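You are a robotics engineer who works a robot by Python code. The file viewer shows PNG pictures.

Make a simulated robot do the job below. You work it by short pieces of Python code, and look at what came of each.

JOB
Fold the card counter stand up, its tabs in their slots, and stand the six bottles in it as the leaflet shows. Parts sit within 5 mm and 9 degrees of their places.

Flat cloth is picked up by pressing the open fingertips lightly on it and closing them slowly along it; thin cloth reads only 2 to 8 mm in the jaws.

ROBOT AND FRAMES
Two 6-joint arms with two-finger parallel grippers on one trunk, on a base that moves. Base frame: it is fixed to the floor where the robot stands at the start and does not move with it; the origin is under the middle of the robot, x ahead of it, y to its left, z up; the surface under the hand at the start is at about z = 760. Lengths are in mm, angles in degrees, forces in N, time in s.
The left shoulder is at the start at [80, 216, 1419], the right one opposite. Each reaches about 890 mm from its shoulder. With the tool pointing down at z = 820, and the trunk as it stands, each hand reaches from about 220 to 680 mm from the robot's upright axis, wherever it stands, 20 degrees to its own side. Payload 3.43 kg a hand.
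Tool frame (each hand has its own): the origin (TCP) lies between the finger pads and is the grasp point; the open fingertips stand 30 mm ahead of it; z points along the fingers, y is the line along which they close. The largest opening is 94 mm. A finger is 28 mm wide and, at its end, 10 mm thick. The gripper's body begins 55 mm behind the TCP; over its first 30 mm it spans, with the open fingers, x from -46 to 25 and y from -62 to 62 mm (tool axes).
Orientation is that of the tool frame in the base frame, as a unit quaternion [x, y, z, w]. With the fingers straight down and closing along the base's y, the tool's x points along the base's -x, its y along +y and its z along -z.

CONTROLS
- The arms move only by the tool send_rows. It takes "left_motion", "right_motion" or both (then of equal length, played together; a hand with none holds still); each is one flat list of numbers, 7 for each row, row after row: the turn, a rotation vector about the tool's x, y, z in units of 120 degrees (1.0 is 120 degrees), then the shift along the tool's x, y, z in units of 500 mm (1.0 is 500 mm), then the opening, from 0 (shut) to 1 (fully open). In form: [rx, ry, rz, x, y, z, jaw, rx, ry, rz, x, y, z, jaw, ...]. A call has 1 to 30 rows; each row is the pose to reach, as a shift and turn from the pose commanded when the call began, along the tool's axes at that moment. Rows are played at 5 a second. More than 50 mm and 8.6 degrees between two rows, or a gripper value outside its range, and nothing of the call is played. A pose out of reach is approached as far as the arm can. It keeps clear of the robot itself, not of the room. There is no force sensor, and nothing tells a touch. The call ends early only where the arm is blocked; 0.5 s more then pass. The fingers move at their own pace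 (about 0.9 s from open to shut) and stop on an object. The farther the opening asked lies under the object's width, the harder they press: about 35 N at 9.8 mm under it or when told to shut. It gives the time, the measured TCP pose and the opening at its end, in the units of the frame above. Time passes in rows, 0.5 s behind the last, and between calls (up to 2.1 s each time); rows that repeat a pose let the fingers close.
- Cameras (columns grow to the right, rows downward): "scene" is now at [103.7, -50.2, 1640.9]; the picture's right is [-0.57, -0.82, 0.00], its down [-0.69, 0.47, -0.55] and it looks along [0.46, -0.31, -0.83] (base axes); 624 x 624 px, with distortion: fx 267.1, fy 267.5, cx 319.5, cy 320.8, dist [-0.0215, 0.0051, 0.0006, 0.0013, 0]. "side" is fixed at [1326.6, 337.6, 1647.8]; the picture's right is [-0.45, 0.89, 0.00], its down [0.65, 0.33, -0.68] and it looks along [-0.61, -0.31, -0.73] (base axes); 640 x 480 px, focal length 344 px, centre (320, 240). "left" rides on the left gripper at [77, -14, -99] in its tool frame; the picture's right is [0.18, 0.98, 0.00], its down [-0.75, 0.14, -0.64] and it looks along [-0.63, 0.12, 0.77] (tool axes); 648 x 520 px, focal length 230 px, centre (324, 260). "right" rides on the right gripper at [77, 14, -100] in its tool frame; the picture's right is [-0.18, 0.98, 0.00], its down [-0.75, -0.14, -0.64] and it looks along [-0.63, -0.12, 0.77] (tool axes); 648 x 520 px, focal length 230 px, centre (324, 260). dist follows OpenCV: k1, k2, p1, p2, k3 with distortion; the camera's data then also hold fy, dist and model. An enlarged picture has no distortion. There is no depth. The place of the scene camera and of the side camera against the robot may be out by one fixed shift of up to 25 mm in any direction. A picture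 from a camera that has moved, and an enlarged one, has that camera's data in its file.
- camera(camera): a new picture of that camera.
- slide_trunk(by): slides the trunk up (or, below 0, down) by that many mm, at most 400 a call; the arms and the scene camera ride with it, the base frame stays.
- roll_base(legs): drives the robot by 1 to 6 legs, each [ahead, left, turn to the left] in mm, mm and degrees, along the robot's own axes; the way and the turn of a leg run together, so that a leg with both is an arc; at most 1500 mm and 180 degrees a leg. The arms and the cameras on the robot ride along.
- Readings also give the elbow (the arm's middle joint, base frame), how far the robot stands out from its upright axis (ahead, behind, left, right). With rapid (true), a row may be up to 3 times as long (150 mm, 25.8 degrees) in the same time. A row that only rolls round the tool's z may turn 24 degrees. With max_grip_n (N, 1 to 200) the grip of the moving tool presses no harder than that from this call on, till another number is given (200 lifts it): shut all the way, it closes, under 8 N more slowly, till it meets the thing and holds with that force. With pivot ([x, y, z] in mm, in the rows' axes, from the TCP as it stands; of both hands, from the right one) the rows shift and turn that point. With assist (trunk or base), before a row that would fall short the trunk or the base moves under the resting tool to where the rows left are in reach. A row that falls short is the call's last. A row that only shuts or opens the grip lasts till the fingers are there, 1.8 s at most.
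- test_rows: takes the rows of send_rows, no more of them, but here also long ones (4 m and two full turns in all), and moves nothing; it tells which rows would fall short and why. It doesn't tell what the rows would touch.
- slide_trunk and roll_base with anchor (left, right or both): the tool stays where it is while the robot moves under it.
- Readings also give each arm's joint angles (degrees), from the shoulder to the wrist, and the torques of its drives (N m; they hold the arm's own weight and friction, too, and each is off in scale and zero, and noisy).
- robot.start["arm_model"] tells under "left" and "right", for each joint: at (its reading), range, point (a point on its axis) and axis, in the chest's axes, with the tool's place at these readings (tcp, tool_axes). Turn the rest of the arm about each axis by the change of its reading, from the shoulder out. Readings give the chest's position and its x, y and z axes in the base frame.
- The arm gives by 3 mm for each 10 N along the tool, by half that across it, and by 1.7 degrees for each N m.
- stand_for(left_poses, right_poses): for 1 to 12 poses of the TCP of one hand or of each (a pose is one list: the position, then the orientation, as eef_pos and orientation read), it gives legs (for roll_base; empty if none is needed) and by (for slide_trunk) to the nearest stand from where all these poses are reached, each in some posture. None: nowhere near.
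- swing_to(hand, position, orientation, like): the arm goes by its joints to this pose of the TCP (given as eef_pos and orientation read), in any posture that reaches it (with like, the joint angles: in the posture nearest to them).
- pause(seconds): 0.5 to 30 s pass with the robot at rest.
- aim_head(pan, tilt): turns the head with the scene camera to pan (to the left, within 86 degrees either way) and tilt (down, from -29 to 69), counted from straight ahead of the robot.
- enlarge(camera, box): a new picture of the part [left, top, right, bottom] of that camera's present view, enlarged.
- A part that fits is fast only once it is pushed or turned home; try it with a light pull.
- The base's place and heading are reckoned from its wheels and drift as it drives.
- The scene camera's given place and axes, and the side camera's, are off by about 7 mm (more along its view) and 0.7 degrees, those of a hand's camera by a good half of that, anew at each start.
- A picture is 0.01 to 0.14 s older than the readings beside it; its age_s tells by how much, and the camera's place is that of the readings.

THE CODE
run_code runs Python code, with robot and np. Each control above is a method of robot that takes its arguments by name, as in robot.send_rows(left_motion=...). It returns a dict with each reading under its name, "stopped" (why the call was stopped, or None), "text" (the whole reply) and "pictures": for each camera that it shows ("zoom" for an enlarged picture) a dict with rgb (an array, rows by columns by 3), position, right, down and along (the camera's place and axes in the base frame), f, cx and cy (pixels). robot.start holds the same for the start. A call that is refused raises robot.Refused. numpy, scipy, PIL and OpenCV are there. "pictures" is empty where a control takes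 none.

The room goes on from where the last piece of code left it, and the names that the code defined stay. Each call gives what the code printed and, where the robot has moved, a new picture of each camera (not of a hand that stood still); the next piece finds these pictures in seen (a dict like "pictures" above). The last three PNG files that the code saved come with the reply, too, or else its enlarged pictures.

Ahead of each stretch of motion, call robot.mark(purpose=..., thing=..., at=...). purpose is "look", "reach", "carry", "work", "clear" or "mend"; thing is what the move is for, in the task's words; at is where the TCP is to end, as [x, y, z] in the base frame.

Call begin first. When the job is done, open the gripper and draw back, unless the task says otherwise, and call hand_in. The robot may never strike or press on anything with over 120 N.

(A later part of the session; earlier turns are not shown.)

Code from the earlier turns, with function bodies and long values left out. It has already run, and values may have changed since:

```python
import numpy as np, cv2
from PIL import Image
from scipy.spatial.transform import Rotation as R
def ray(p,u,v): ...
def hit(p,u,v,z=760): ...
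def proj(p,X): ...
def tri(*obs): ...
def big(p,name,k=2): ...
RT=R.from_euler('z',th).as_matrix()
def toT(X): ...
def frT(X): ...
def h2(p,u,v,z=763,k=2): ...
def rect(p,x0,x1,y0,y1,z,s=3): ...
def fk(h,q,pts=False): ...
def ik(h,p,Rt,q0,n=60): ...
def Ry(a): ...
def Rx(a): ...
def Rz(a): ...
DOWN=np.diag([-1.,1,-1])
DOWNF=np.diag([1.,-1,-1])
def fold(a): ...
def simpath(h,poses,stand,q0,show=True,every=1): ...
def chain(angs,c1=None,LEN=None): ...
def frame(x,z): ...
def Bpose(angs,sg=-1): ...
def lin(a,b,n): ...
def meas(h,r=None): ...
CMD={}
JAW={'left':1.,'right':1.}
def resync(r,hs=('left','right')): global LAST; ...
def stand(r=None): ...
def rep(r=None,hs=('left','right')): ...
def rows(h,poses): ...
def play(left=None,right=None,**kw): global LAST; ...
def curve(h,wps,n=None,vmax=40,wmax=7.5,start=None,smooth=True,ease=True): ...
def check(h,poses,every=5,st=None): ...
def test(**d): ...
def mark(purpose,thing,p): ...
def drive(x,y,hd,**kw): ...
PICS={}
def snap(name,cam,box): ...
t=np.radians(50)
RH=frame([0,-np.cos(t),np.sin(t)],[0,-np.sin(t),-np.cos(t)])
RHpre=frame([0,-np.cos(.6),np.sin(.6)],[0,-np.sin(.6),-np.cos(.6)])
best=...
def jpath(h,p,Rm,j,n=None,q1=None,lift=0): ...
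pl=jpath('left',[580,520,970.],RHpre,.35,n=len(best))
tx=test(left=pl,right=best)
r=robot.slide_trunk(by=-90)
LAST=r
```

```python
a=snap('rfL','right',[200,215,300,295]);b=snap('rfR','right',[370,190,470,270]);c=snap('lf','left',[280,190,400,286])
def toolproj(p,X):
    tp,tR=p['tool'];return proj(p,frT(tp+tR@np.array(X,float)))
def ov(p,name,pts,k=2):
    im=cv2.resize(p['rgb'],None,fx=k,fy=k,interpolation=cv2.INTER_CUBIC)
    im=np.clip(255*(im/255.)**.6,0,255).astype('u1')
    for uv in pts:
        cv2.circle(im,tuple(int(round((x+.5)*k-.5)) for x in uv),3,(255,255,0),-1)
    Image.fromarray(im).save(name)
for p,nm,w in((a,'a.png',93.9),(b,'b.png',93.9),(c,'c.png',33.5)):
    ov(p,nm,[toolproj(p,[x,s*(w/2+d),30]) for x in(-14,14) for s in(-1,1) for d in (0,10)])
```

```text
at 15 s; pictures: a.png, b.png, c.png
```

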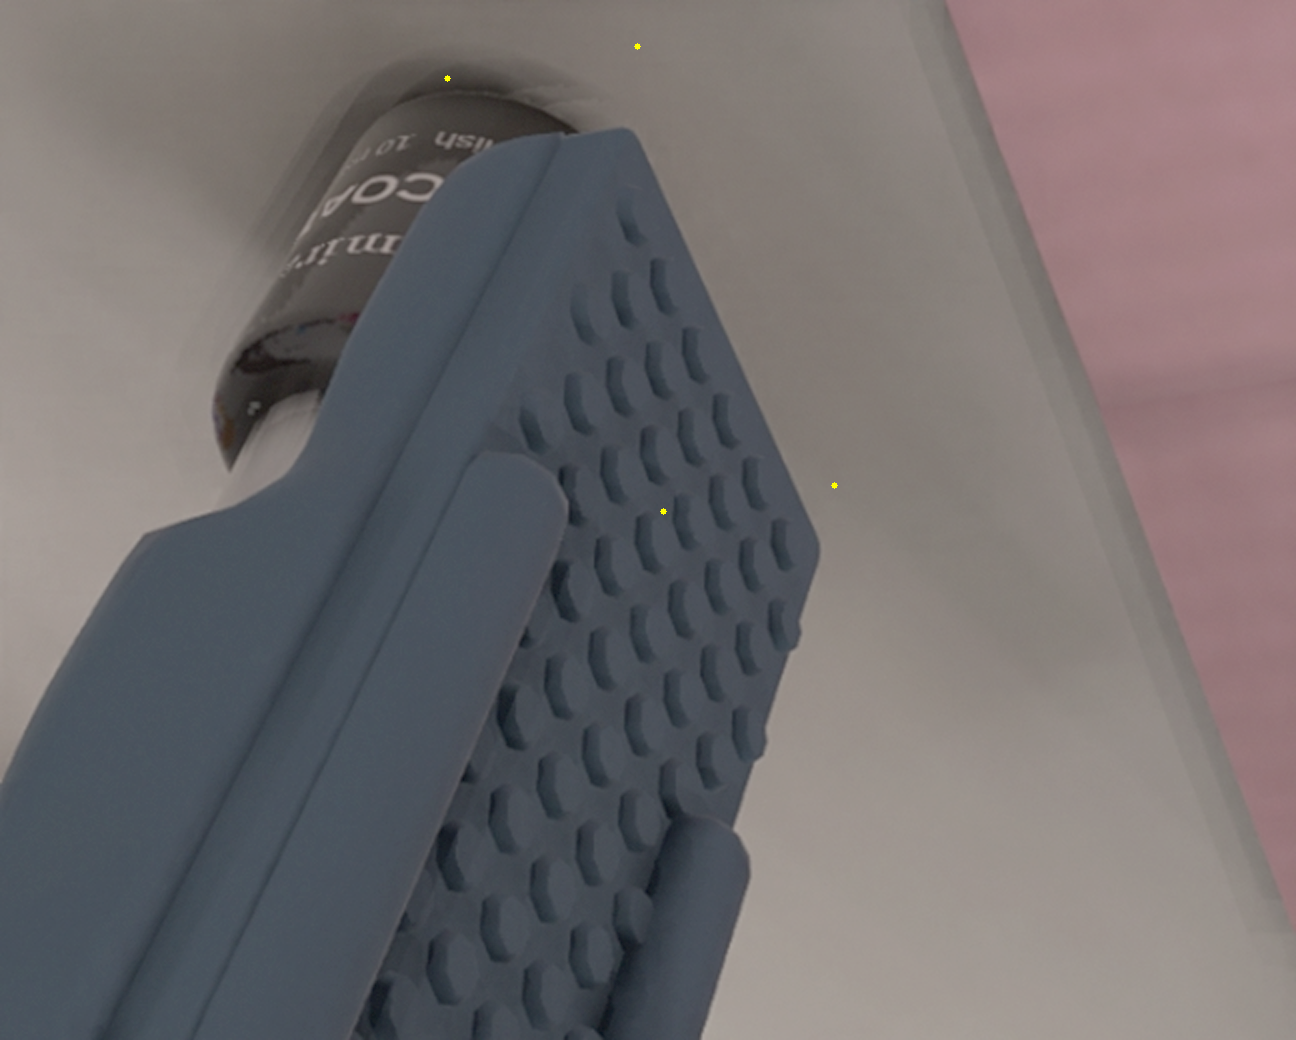

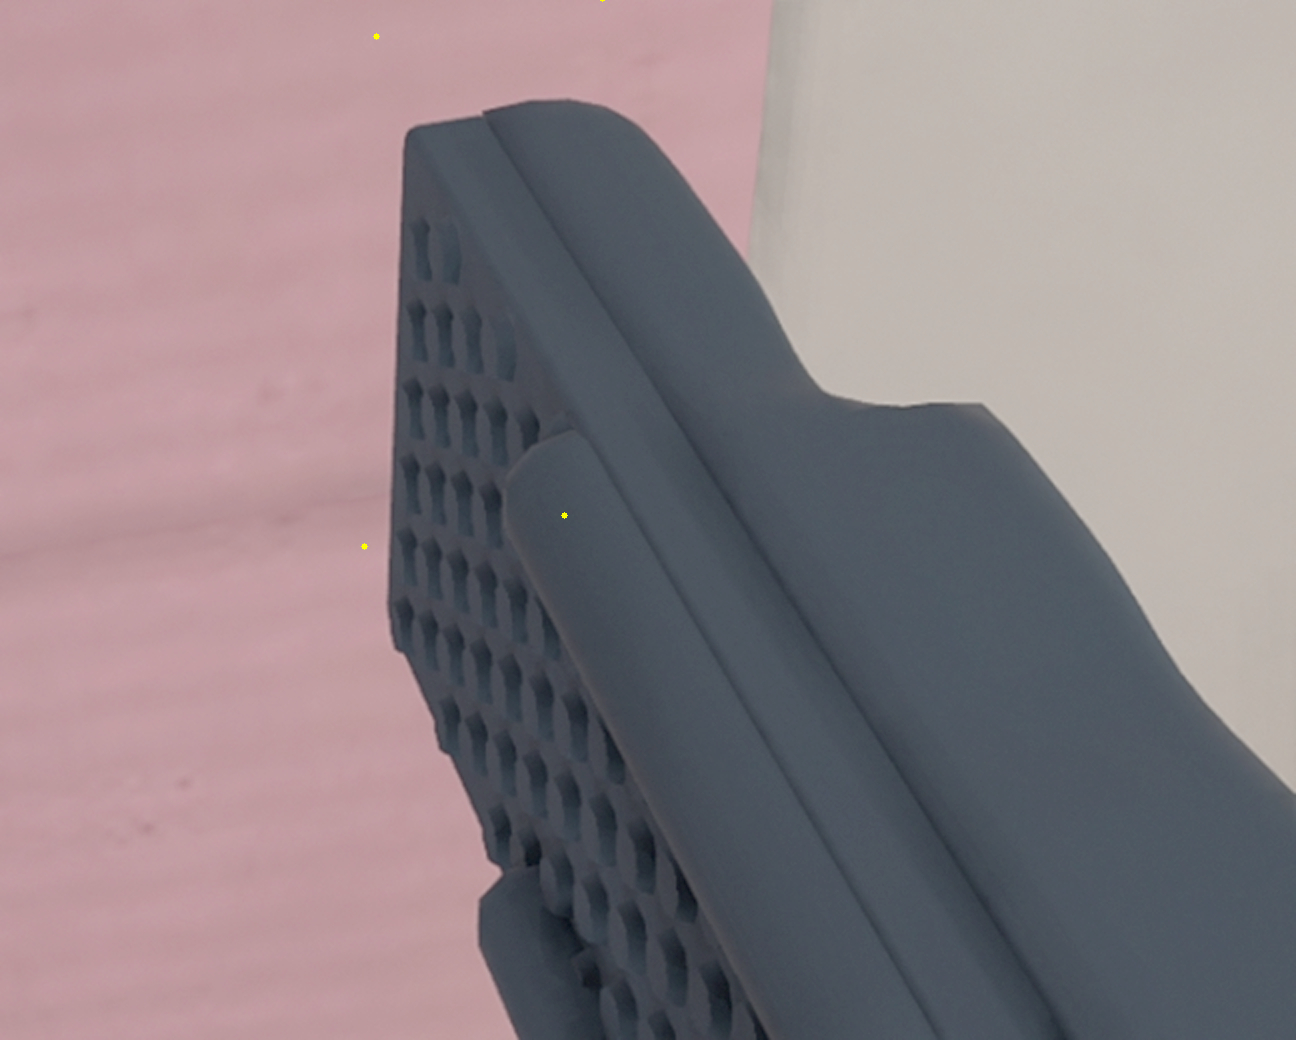

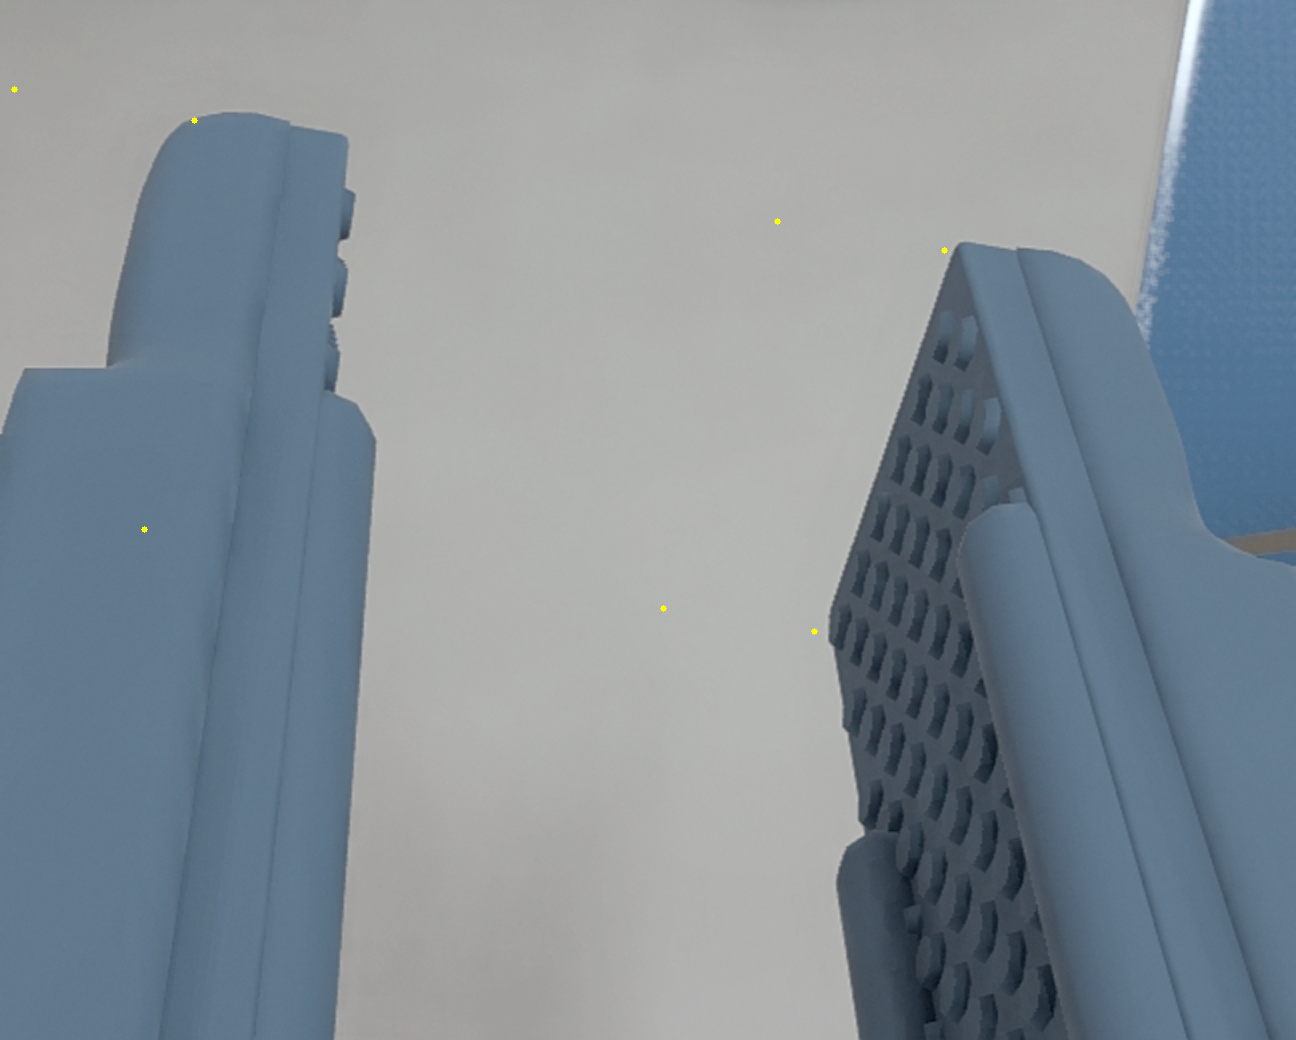

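```python
from scipy.optimize import least_squares
from scipy.ndimage import map_coordinates,gaussian_filter
np.set_printoptions(precision=2,suppress=True,linewidth=170)
CAL={c:np.zeros(6) for c in('left','right','scene','side')}
def camT(p,cal=None,nz=None):
    cal=CAL[p['cam']] if cal is None else cal
    Rc=RT.T@np.c_[p['right'],p['down'],p['along']];o=toT(p['position'])
    o=o+Rc@cal[:3];Rc=Rc@R.from_rotvec(cal[3:],degrees=True).as_matrix()
    if nz is not None: o=o+nz[:3];Rc=R.from_rotvec(nz[3:],degrees=True).as_matrix()@Rc
    return o,Rc
def pj(p,X,cal=None,nz=None):
    o,Rc=camT(p,cal,nz);c=(np.atleast_2d(X)-o)@Rc
    return np.c_[p['cx']-.5+p['f']*c[:,0]/c[:,2],p['cy']-.5+p['f']*c[:,1]/c[:,2]]
def rayT(p,u,v,k=1):
    u=(u+.5)/k;v=(v+.5)/k
    o,Rc=camT(p);d=Rc@np.array([(u-p['cx'])/p['f'],(v-p['cy'])/p['f'],1]);return o,d/np.linalg.norm(d)
def hitT(p,u,v,z,k=1,ax=2):
    o,d=rayT(p,u,v,k);return o+d*(z-o[ax])/d[ax]
def triT(*obs):
    A=np.zeros((3,3));b=np.zeros(3);rs=[]
    for ob in obs:
        o,d=rayT(*ob);M=np.eye(3)-np.outer(d,d);A+=M;b+=M@o;rs.append((o,M))
    X=np.linalg.solve(A,b)
    return X,[round(float(np.linalg.norm(M@(X-o))),1) for o,M in rs]
def pinkness(p):
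    if 'pk' not in p:
        im=p['rgb'].astype(float);p['pk']=gaussian_filter(im[...,0]-im[...,1],1.0)
    return p['pk']
# shape: W, end, H pos, H r, h pos, h r, pitch, slot pos, slot w, slot y, slot len   (s from the base's front edge)
G0=np.array([169.5,348,208,19.3,296,15.7,54,14,4.6,44.8,30])
def flat_edges(G):
    W,E,Hs,Hr,hs,hr,pt,ss,sw,sy,sl=G;P=[];N=[]
    def seg(a,b,n,k):
        for t in (np.arange(k)+.5)/k: P.append(np.array(a)*(1-t)+np.array(b)*t);N.append(n)
    for s in(-1,1):
        seg((2,s*W/2),(E-2,s*W/2),(0,s),30)
        seg((E,s*(W/2-3)),(E,s*63),(1,0),3)
        seg((ss-sw/2,s*(sy-12)),(ss-sw/2,s*(sy+12)),(1,0),3);seg((ss+sw/2,s*(sy-12)),(ss+sw/2,s*(sy+12)),(-1,0),3)
        seg((ss-1,s*(sy-sl/2)),(ss+1,s*(sy-sl/2)),(0,s),1);seg((ss-1,s*(sy+sl/2)),(ss+1,s*(sy+sl/2)),(0,-s),1)
    seg((0,-W/2+2),(0,W/2-2),(-1,0),16);seg((E,-26),(E,26),(1,0),6)
    for c,r_ in((Hs,Hr),(hs,hr)):
        for y in(-pt,0,pt):
            for a in np.radians(np.arange(24)*15+7.5):
                P.append(np.array([c+r_*np.cos(a),y+r_*np.sin(a)]));N.append((-np.cos(a),-np.sin(a)))
    return np.array(P),np.array(N,float)
def place(pose,P2,vec=False):
    X=np.c_[P2,np.zeros(len(P2))]@Rz(pose[3]).T
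    return X if vec else X+pose[:3]
def search(p,uv,n,rad):
    pk=pinkness(p);H,W=pk.shape;t=np.arange(-rad-3,rad+3.01,.5);out=[]
    for i,(a,d) in enumerate(zip(uv,n)):
        if not(4<a[0]<W-5 and 4<a[1]<H-5):continue
        v=map_coordinates(pk,[a[1]+t*d[1],a[0]+t*d[0]],order=1,mode='nearest');g=-np.gradient(v)
        k=6+np.argmax(g[6:-6])
        if v[k-6]-v[k+6]>22 and v[k+6]<22 and 28<v[k-6]<80:
            w=np.clip(g[k-3:k+4],0,None);out.append((i,a+d*(w@t[k-3:k+4]/w.sum()),d))
    return out
views=['r0','r1','r1b','r2','r2b','l1','l1b','l2','l2b','s0']
grp={'r0':0,'r1':1,'r1b':1,'r2':2,'r2b':2,'l1':3,'l1b':3,'l2':4,'l2b':4,'s0':5}
FP=[('rfL',(631,127),1,-1,93.9),('rfL',(822,548),-1,-1,93.9),('rfR',(406,128),1,1,93.9),('rfR',(387,625),-1,1,93.9),('lf',(349,135),1,-1,33.5),('lf',(958,241),1,1,33.5),('lf',(828,612),-1,1,33.5)]
def unpack(x): return x[:4],x[4:15],{'left':x[15:21],'right':x[21:27],'scene':x[27:33]},x[33:69].reshape(6,6),x[69:72]
x=np.r_[538,364,763,.4,G0,np.zeros(18+36),13,1,30]
def resid(x,M):
    pose,G,cal,nz,fg=unpack(x);P,N=flat_edges(G);X=place(pose,P);res=[]
    for v in views:
        p=PICS[v];m=M[v]
        if not len(m):continue
        uv=pj(p,X[[a[0] for a in m]],cal[p['cam']],nz[grp[v]])
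        res+=list(((uv-np.array([a[1] for a in m]))*np.array([a[2] for a in m])).sum(1)/1.0)
    for v,uv,sx,sy,w in FP:
        p=PICS[v];tp,tR=p['tool']
        res+=list((pj(p,tp+tR@np.array([sx*fg[0],sy*(w/2+fg[1]),fg[2]]),cal[p['cam']])[0]-((np.array(uv)+.5)/2-.5))/4)
    for c in('left','right'):res+=list(cal[c]/[3,3,3,.3,.3,.3])
    res+=list(cal['scene']/[15,15,15,.6,.6,.6]);res+=list((nz/[.7,.7,.7,.1,.1,.1]).ravel());res+=list((fg-[13,1,30])/[1,.5,.5])
    return np.array(res)
for rad in(30,16,8,4,3):
    pose,G,cal,nz,fg=unpack(x);P,N=flat_edges(G);X=place(pose,P);M={}
    for v in views:
        p=PICS[v];uv=pj(p,X,cal[p['cam']],nz[grp[v]])
        Tn=np.c_[-N[:,1],N[:,0]];tt=pj(p,X+.3*place(pose,Tn,True),cal[p['cam']],nz[grp[v]])-uv;nn=pj(p,X+.3*place(pose,N,True),cal[p['cam']],nz[grp[v]])-uv
        n=np.c_[-tt[:,1],tt[:,0]];n/=np.linalg.norm(n,axis=1)[:,None];n*=np.sign((n*nn).sum(1))[:,None]
        M[v]=search(p,uv,n,rad)
    s=least_squares(resid,x,args=(M,),loss='soft_l1',max_nfev=15);x=s.x
    print(rad,[len(M[v]) for v in views],np.median(np.abs(s.fun)),x[:4])
pose,G,cal,nz,fg=unpack(x);print('G',G,'\ncal',cal,'\nnz',nz,'\nfg',fg)
print('sd',np.sqrt(np.diag(np.linalg.inv(s.jac.T@s.jac)))[:33])
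CAL.update({k:v.copy() for k,v in cal.items()})
for v,nm in(('r2','a.png'),('l1b','b.png')): ov(PICS[v],nm,pj(PICS[v],place(pose,flat_edges(G)[0]),None,nz[grp[v]]))
```

```text
30 [121, 124, 19, 74, 17, 51, 71, 28, 15, 244] 2.231226754920331 [537.57 362.54 762.76  -0.69]
16 [191, 188, 174, 179, 133, 96, 236, 135, 66, 244] 0.33387238853418194 [538.86 350.47 763.27  -0.29]
8 [190, 194, 174, 175, 142, 98, 241, 132, 78, 248] 0.12451929269884056 [538.94 347.49 763.72   0.01]
4 [190, 193, 174, 174, 142, 99, 239, 130, 80, 248] 0.045414366507096925 [539.88 346.99 762.91   0.15]
3 [190, 187, 174, 174, 142, 98, 240, 130, 80, 248] 0.03329258333500637 [539.89 347.01 762.9    0.15]
G [169.43 346.94 208.25  18.52 295.88  15.05  53.78  14.05   4.51  44.81  29.51] 
cal {'left': array([-8.37, -1.31,  0.1 , -0.23, -0.46, -0.12]), 'right': array([-1.05, -3.57, -0.59,  0.1 ,  0.23, -0.28]), 'scene': array([14.03,  0.01, 21.59,  0.  ,  0.44,  0.28])} 
nz [[-0.26 -0.16  0.2  -0.   -0.01  0.02]
 [-0.13  0.26 -0.07  0.02 -0.03  0.  ]
 [ 0.23  0.08  0.07 -0.01  0.01 -0.01]
 [ 0.14 -0.29 -0.37  0.   -0.02  0.04]
 [ 0.01  0.13  0.16  0.01 -0.01 -0.03]
 [ 0.01 -0.02 -0.02 -0.   -0.   -0.01]] 
fg [13.72  0.96 29.96]
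sd [0.52 0.5  1.03 0.12 0.36 0.77 0.47 0.04 0.64 0.04 0.12 0.11 0.16 0.16 0.26 0.37 0.5  1.21 0.1  0.09 0.14 0.34 0.45 0.95 0.08 0.1  0.11 2.78 2.31 2.17 0.15 0.18 0.16]
at 15 s; pictures: a.png, b.png
```

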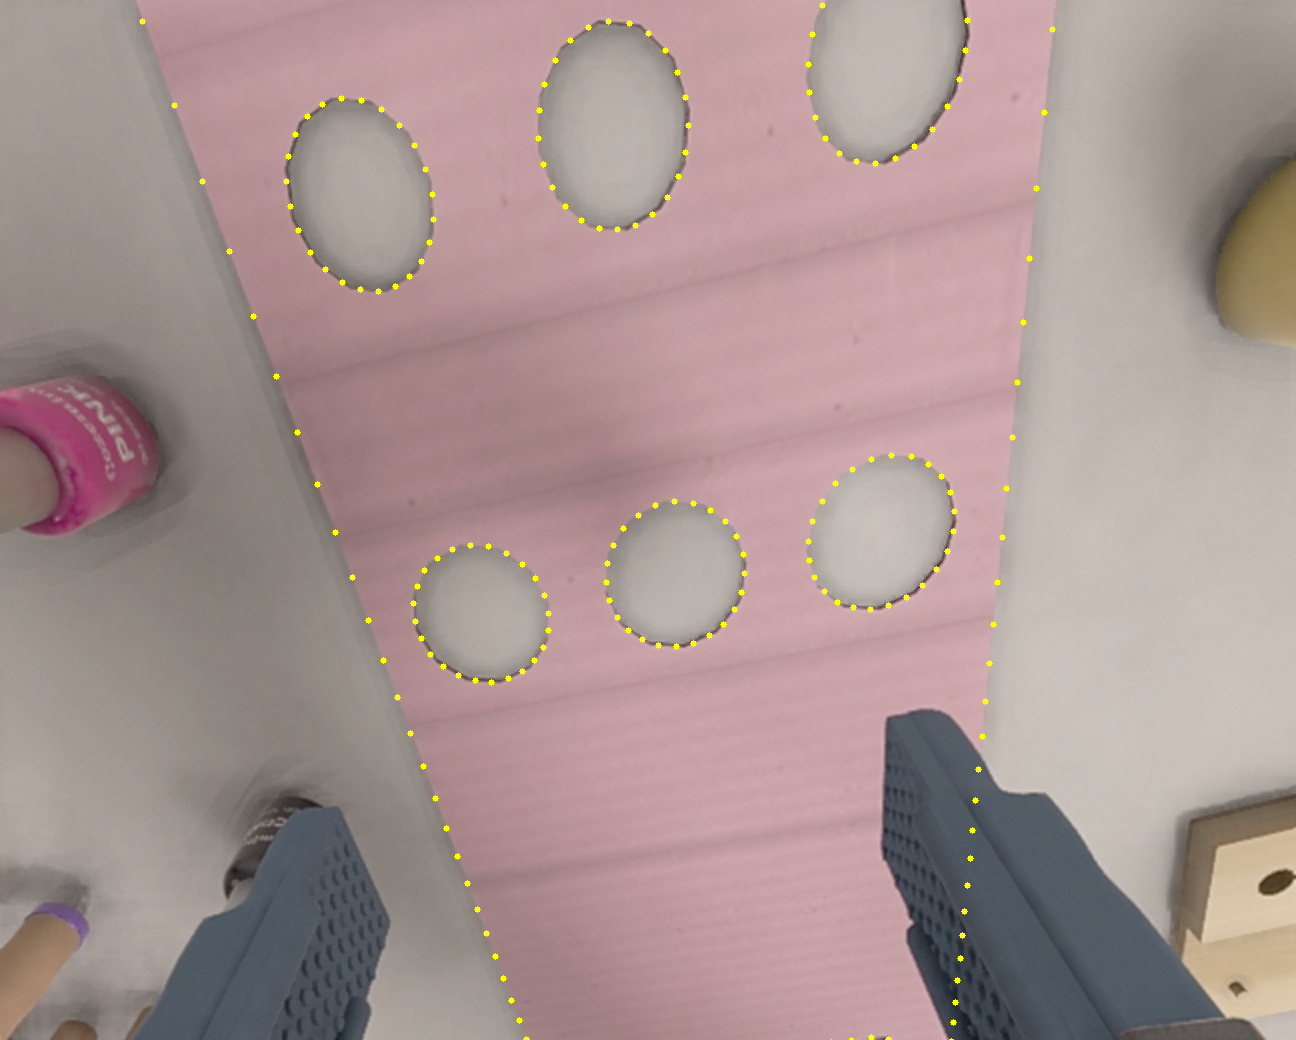

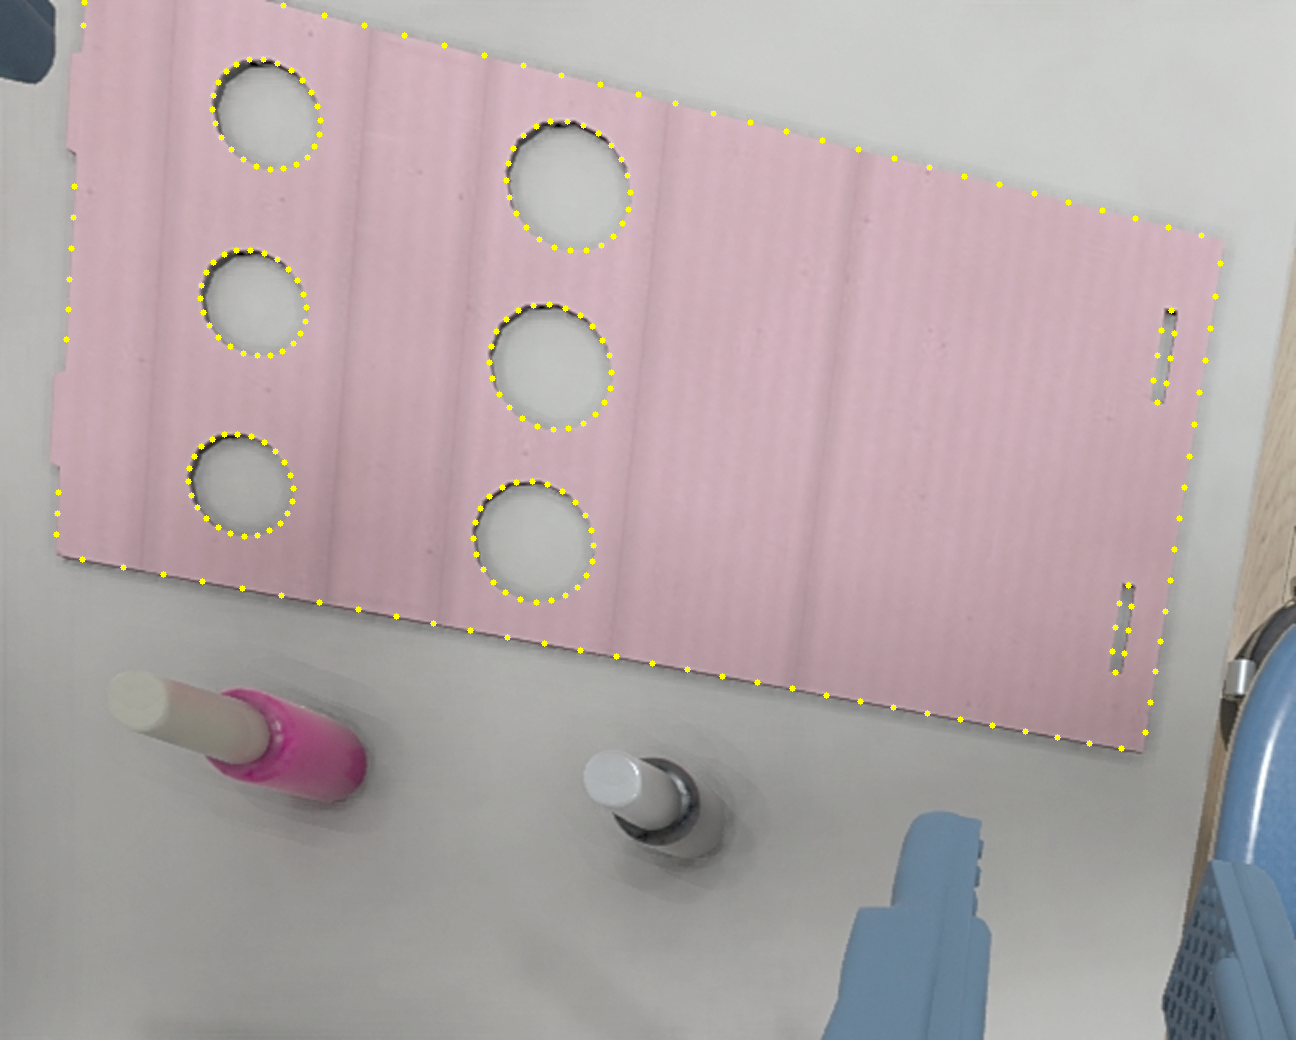

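```python
POSE=pose.copy();GG=G.copy()
def toC(X,pose=None):
    pose=POSE if pose is None else pose
    return Rz(-pose[3])@(np.array(X)-pose[:3])
def frC(X,pose=None):
    pose=POSE if pose is None else pose
    return Rz(pose[3])@np.array(X,float)+pose[:3]
p=PICS['l1b']
ss=np.arange(100,352,.25);ys=np.r_[np.arange(-83,-75,1.),np.arange(-32,-22,1.),np.arange(22,32,1.),np.arange(75,83,1.)]
prof=np.zeros(len(ss))
for y in ys:
    uv=pj(p,place(POSE,np.c_[ss,np.full(len(ss),y)]),None,nz[3]);prof+=map_coordinates(p['rgb'][...,0].astype(float),[uv[:,1],uv[:,0]],order=1)
prof/=len(ys)
for c in(121,181,235,269,323):
    m=abs(ss-c)<5;print(c,ss[m][np.argmin(prof[m])],np.round(prof[m][::3]))
uv=pj(p,place(POSE,np.c_[ss,np.full(len(ss),45.)]),None,nz[3]);v=map_coordinates(pinkness(p),[uv[:,1],uv[:,0]],order=1);print('tab',ss[-24:],np.round(v[-24:]))
# side camera calibration
snap('d0','side',[220,235,360,340]);p=PICS['d0'];X=place(POSE,flat_edges(GG)[0]);N=flat_edges(GG)[1]
def normals(p,X,Tv,Nv,cal=None):
    uv=pj(p,X,cal);tt=pj(p,X+.3*Tv,cal)-uv;nn=pj(p,X+.3*Nv,cal)-uv
    n=np.c_[-tt[:,1],tt[:,0]];n/=np.linalg.norm(n,axis=1)[:,None];n*=np.sign((n*nn).sum(1))[:,None];return uv,n
c=np.zeros(6)
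o,Rc=camT(p,c);c[:3]=Rc.T@np.array([10,-21,0])
for rad in(14,8,4,3):
    uv,n=normals(p,X,place(POSE,np.c_[-N[:,1],N[:,0]],True),place(POSE,N,True),c);m=search(p,uv,n,rad)
    f=lambda c:np.r_[((pj(p,X[[a[0] for a in m]],c)-np.array([a[1] for a in m]))*np.array([a[2] for a in m])).sum(1),c/[20,20,20,.7,.7,.7]]
    s=least_squares(f,c,loss='soft_l1');c=s.x;print(len(m),np.median(abs(s.fun)),c)
CAL['side']=c
a=snap('lth','left',[135,60,200,120]);big(a,'a.png')
print('black top',triT((PICS['l1b'],613,781,2),(PICS['l2b'],92,417)),triT((PICS['l1b'],613,781,2),(PICS['s0L'],491,580)))
print('pink top',triT((PICS['l1b'],134,701,2),(PICS['r1'],56,159),(PICS['s0L'],502,425)))
```

```text
121 121.5 [170. 167. 164. 161. 159. 157. 155. 152. 154. 157. 159. 162. 166.]
181 181.25 [170. 167. 165. 164. 162. 161. 157. 156. 162. 164. 165. 167. 169.]
235 235.0 [170. 166. 162. 158. 156. 155. 152. 152. 156. 157. 157. 159. 162.]
269 268.75 [162. 160. 157. 153. 149. 146. 142. 148. 151. 151. 152. 154. 156.]
323 322.75 [142. 140. 137. 137. 136. 130. 128. 131. 133. 134. 130. 132. 135.]
tab [346.   346.25 346.5  346.75 347.   347.25 347.5  347.75 348.   348.25 348.5  348.75 349.   349.25 349.5  349.75 350.   350.25 350.5  350.75 351.   351.25 351.5  351.75] [40. 41. 41. 41. 41. 41. 40. 40. 40. 39. 38. 37. 35. 32. 28. 24. 20. 16. 12.  9.  6.  4.  3.  2.]
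243 0.13922134398559466 [-17.47  -4.64  20.83   0.13  -0.14   0.41]
246 0.030023198664360234 [-17.72  -4.46  20.89   0.14  -0.13   0.42]
246 0.025116047781601307 [-17.78  -4.34  20.92   0.14  -0.12   0.42]
244 0.024370831745927673 [-18.    -4.8   20.92   0.12  -0.11   0.42]
black top (array([690.24, 480.65, 836.26]), [0.6, 0.6]) (array([691.78, 480.54, 833.37]), [0.4, 0.4])
pink top (array([806.28, 480.57, 833.66]), [0.6, 0.4, 0.3])
at 15 s; pictures: a.png
```

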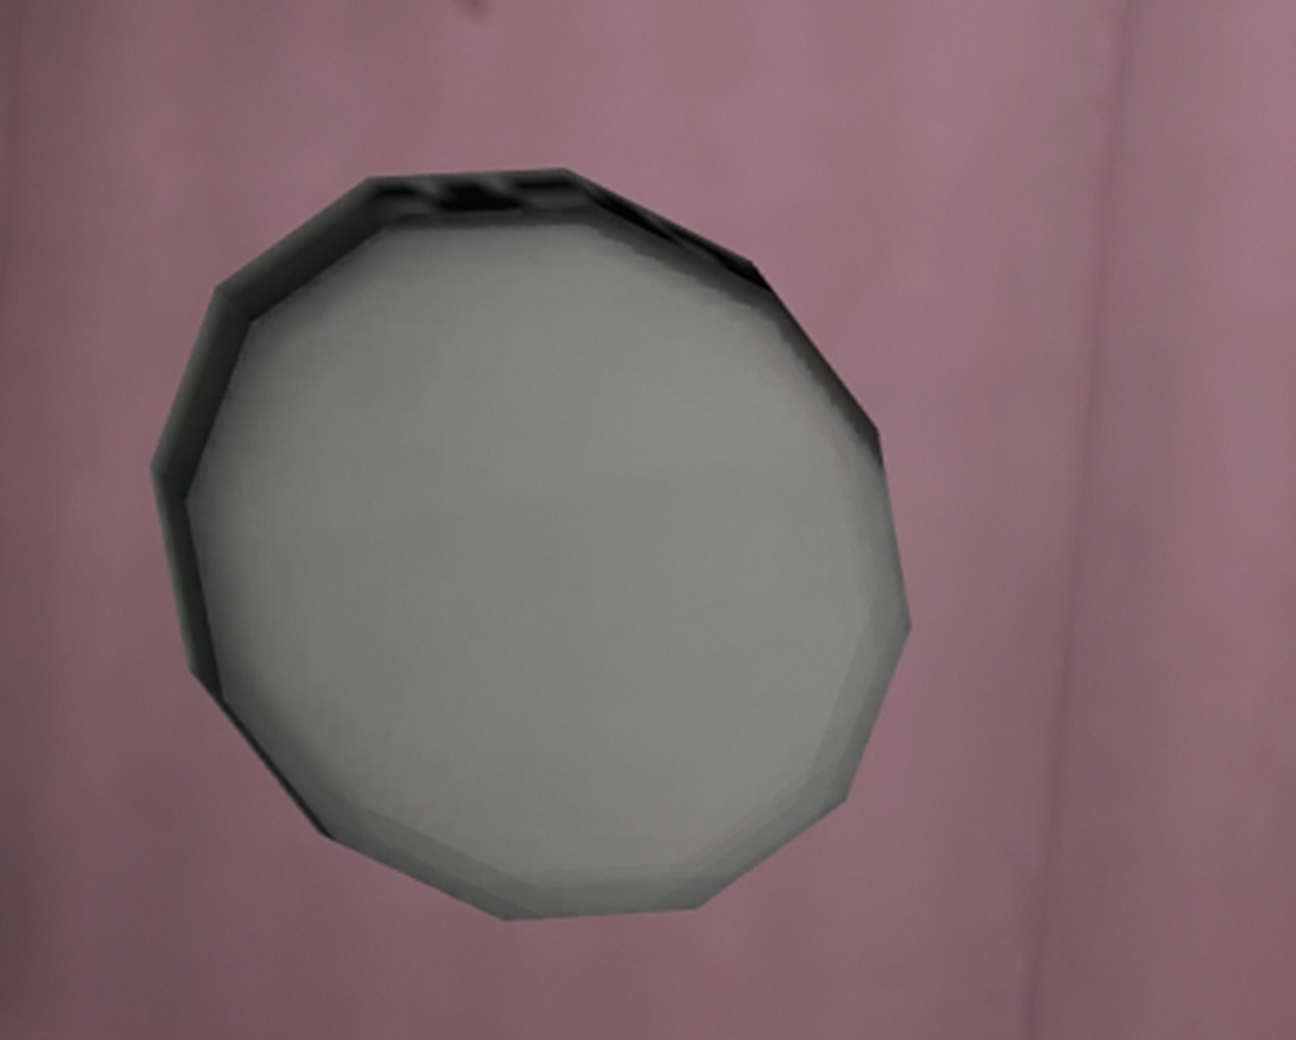

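```python
p=PICS['lth'];A=hitT(p,217,289,762.9,2);print('thick',[ (z,np.linalg.norm((hitT(p,250,323,z,2)-A)[:2])) for z in(759,759.5,760,760.5,761)])
CS=[121.4,181.3,235.1,268.9,322.7,346.9];LEN=list(np.diff(CS))
RC=Rz(POSE[3])
# put my record of the commanded pose onto the measured one
CMD['right']=(CMD['right'][0]+[-2.2,1.5,.5],R.from_rotvec([-.1,-.2,-.25],degrees=True).as_matrix()@CMD['right'][1])
CMD['left']=(CMD['left'][0]+[.2,0,.8],R.from_rotvec([-.1,.25,0],degrees=True).as_matrix()@CMD['left'][1])
Ph=frC([GG[2],0,0]);RP=RC@DOWNF
RHc=RC@RH;Hc=frC([45,72,0]);Htcp=Hc-30*RHc[:,2]+14*RHc[:,0]
print(Ph,Htcp)
pr=curve('right',[(np.r_[Ph[:2],803],RP,1)],vmax=22)
pl=curve('left',[(Htcp+[0,25,55],RHc,.35),(Htcp+[0,0,10],RHc,.35)],vmax=25)
print(len(pr),len(pl),test(right=pr),test(left=pl))
mark('reach','card counter stand',pr[-1][0])
play(left=pl,right=pr);rep()
snap('r3','right',[190,100,480,330]);snap('l3','left',[0,0,440,350]);snap('d3','side',[235,235,365,332])
```

```text
thick [(759, np.float64(1.0448708671956135)), (759.5, np.float64(0.6339196925992997)), (760, np.float64(0.2242668200458834)), (760.5, np.float64(0.19256016939972959)), (761, np.float64(0.6018352045721582))]
[748.14 347.57 762.9 ] [584.66 433.12 792.91]
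6 7 every row is in reach every row is in reach
t 16.9 stopped None stand [ 117.38  387.49    0.3  1329.1 ]
left [584.48 433.65 803.4 ] err [-0.17  0.54  0.49] [ 0.44 -0.16  0.1 ] w 33.5 q [ -2.2   5.2  85.3  49.6 -88.9  91.6] tq [-0.7, 8.18, 5.05, 0.65, 0.0, -0.02]
right [749.06 347.34 804.5 ] err [ 0.92 -0.23  1.5 ] [-0.14  0.08  0.08] w 93.9 q [ -17.5   40.7   43.5   -0.1  -84.2 -162.6] tq [0.05, 21.16, 7.34, -0.04, 0.09, 0.07]
at 17 s; pictures: scene, right, left, side, 055_zoom.png, 056_zoom.png, 057_zoom.png
```

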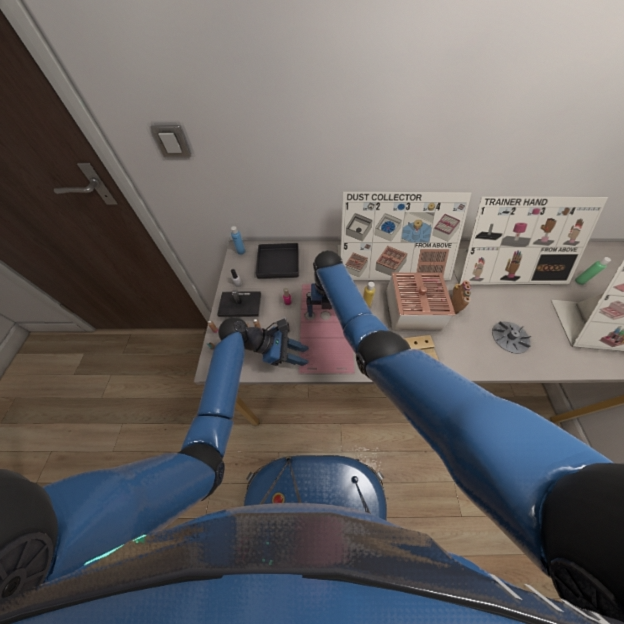

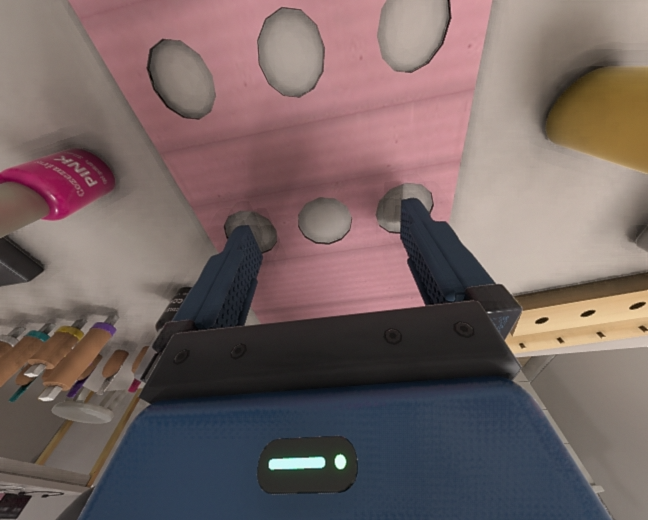

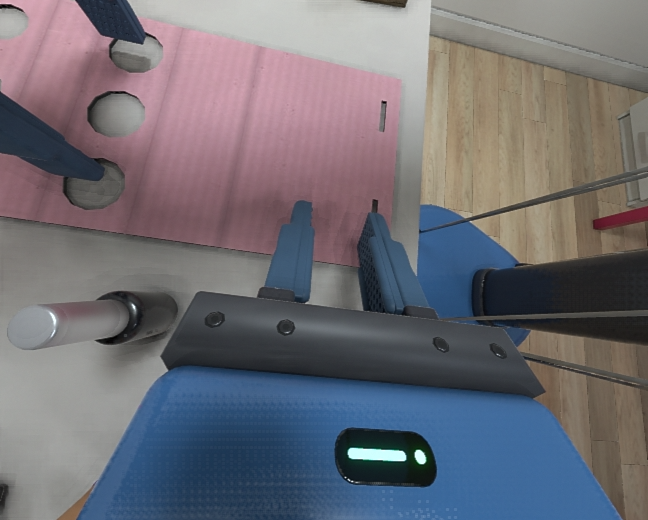

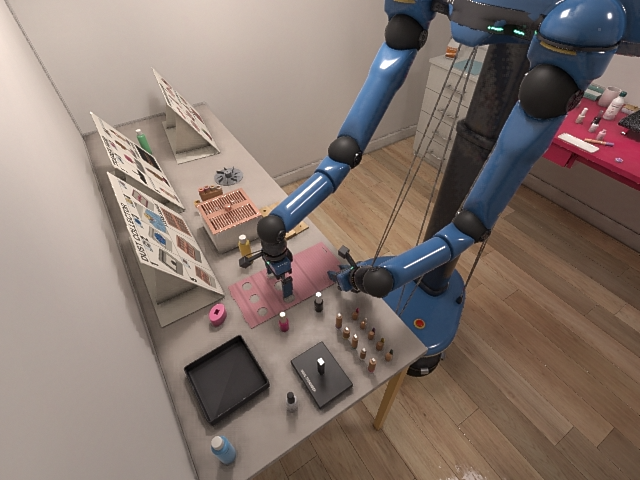

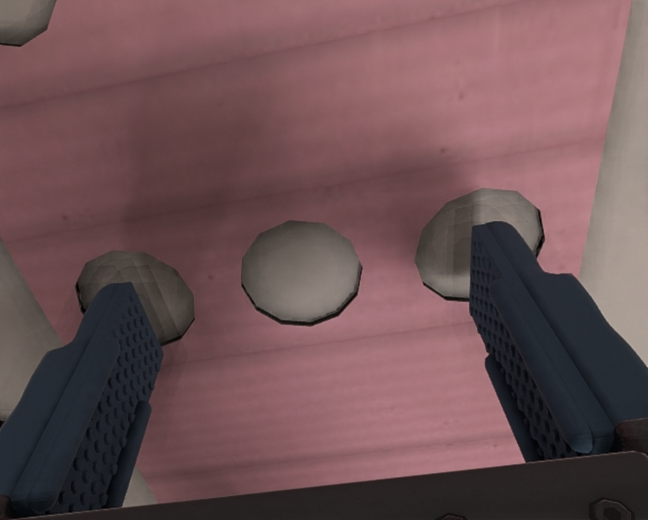

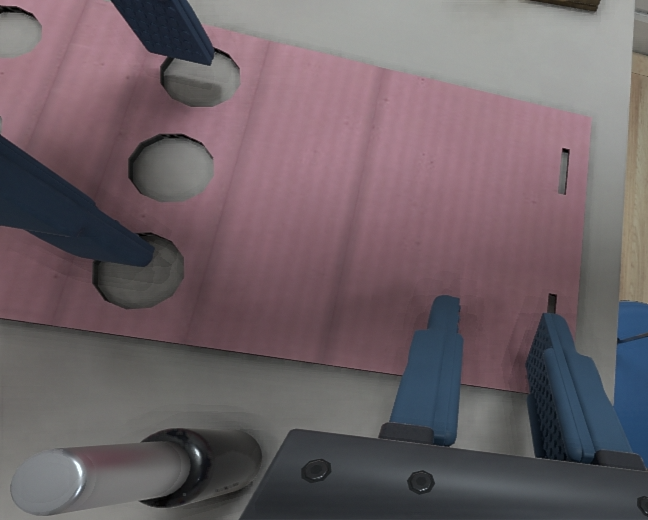

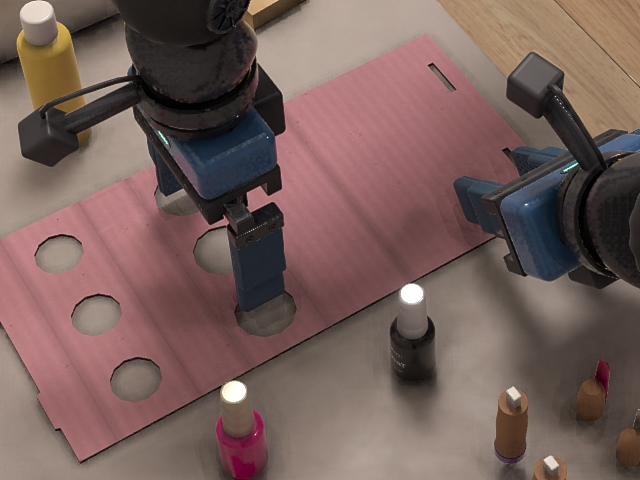

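```python
def locate(name):
    p=PICS[name];P,N=flat_edges(GG);X=place(POSE,P);Tv=place(POSE,np.c_[-N[:,1],N[:,0]],True);Nv=place(POSE,N,True)
    nz=np.zeros(6)
    for rad in(8,4,3):
        uv,n=normals(p,X,Tv,Nv);uv=pj(p,X,None,nz);m=search(p,uv,n,rad)
        f=lambda z:np.r_[((pj(p,X[[a[0] for a in m]],None,z)-np.array([a[1] for a in m]))*np.array([a[2] for a in m])).sum(1),z/[2,2,2,.3,.3,.3]]
        s=least_squares(f,nz,loss='cauchy');nz=s.x
    o,_=camT(p);dR=R.from_rotvec(nz[3:],degrees=True).as_matrix();tp,tR=p['tool']
    tcp=o+nz[:3]+dR@(tp-o);h=p['cam']
    print(name,len(m),np.median(abs(s.fun)),'true-cmd',tcp-CMD[h][0],R.from_matrix(dR@tR@CMD[h][1].T).as_rotvec(degrees=True))
    return tcp,dR@tR
locate('r3');locate('l3')
```

```text
r3 69 0.054058128217082974 true-cmd [1.07 2.5  2.62] [-0.09  0.04  0.1 ]
l3 80 0.0444505770369206 true-cmd [-0.22  0.8  -0.12] [ 0.33 -0.15  0.17]
at 17 s; pictures: none, as the robot has not moved
```

```python
def search(p,uv,n,rad):
    pk=pinkness(p);H,W=pk.shape;t=np.arange(-rad-3,rad+3.01,.5);out=[]
    for i,(a,d) in enumerate(zip(uv,n)):
        if not(4<a[0]<W-5 and 4<a[1]<H-5):continue
        v=map_coordinates(pk,[a[1]+t*d[1],a[0]+t*d[0]],order=1,mode='nearest');g=-np.gradient(v)
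        k=6+np.argmax(g[6:-6])
        if v[k-6]-v[k+6]>14 and -4<v[k+6]<.55*v[k-6] and 20<v[k-6]<80:
            w=np.clip(g[k-3:k+4],0,None);out.append((i,a+d*(w@t[k-3:k+4]/w.sum()),d))
    return out
snap('r3b','right',[120,0,480,260]);snap('l3b','left',[50,0,190,112])
a1=locate('r3');a2=locate('r3b');locate('l3')
tp,tR=a2
pts=[tp+tR@np.array([sx*13.7,sy*47.9,30]) for sx in(-1,1) for sy in(-1,1)]
ov(PICS['l3b'],'a.png',pj(PICS['l3b'],np.array(pts)))
ov(PICS['r3b'],'b.png',np.r_[pj(PICS['r3b'],place(POSE,flat_edges(GG)[0]))])
```

```text
r3 78 0.056759665498152576 true-cmd [1.1  2.49 2.64] [-0.07  0.07  0.09]
r3b 142 0.05403408464638487 true-cmd [1.1  2.51 2.62] [-0.1   0.1   0.12]
l3 135 0.0458760581097159 true-cmd [-0.19  0.75 -0.16] [ 0.32 -0.14  0.17]
at 17 s; pictures: a.png, b.png
```

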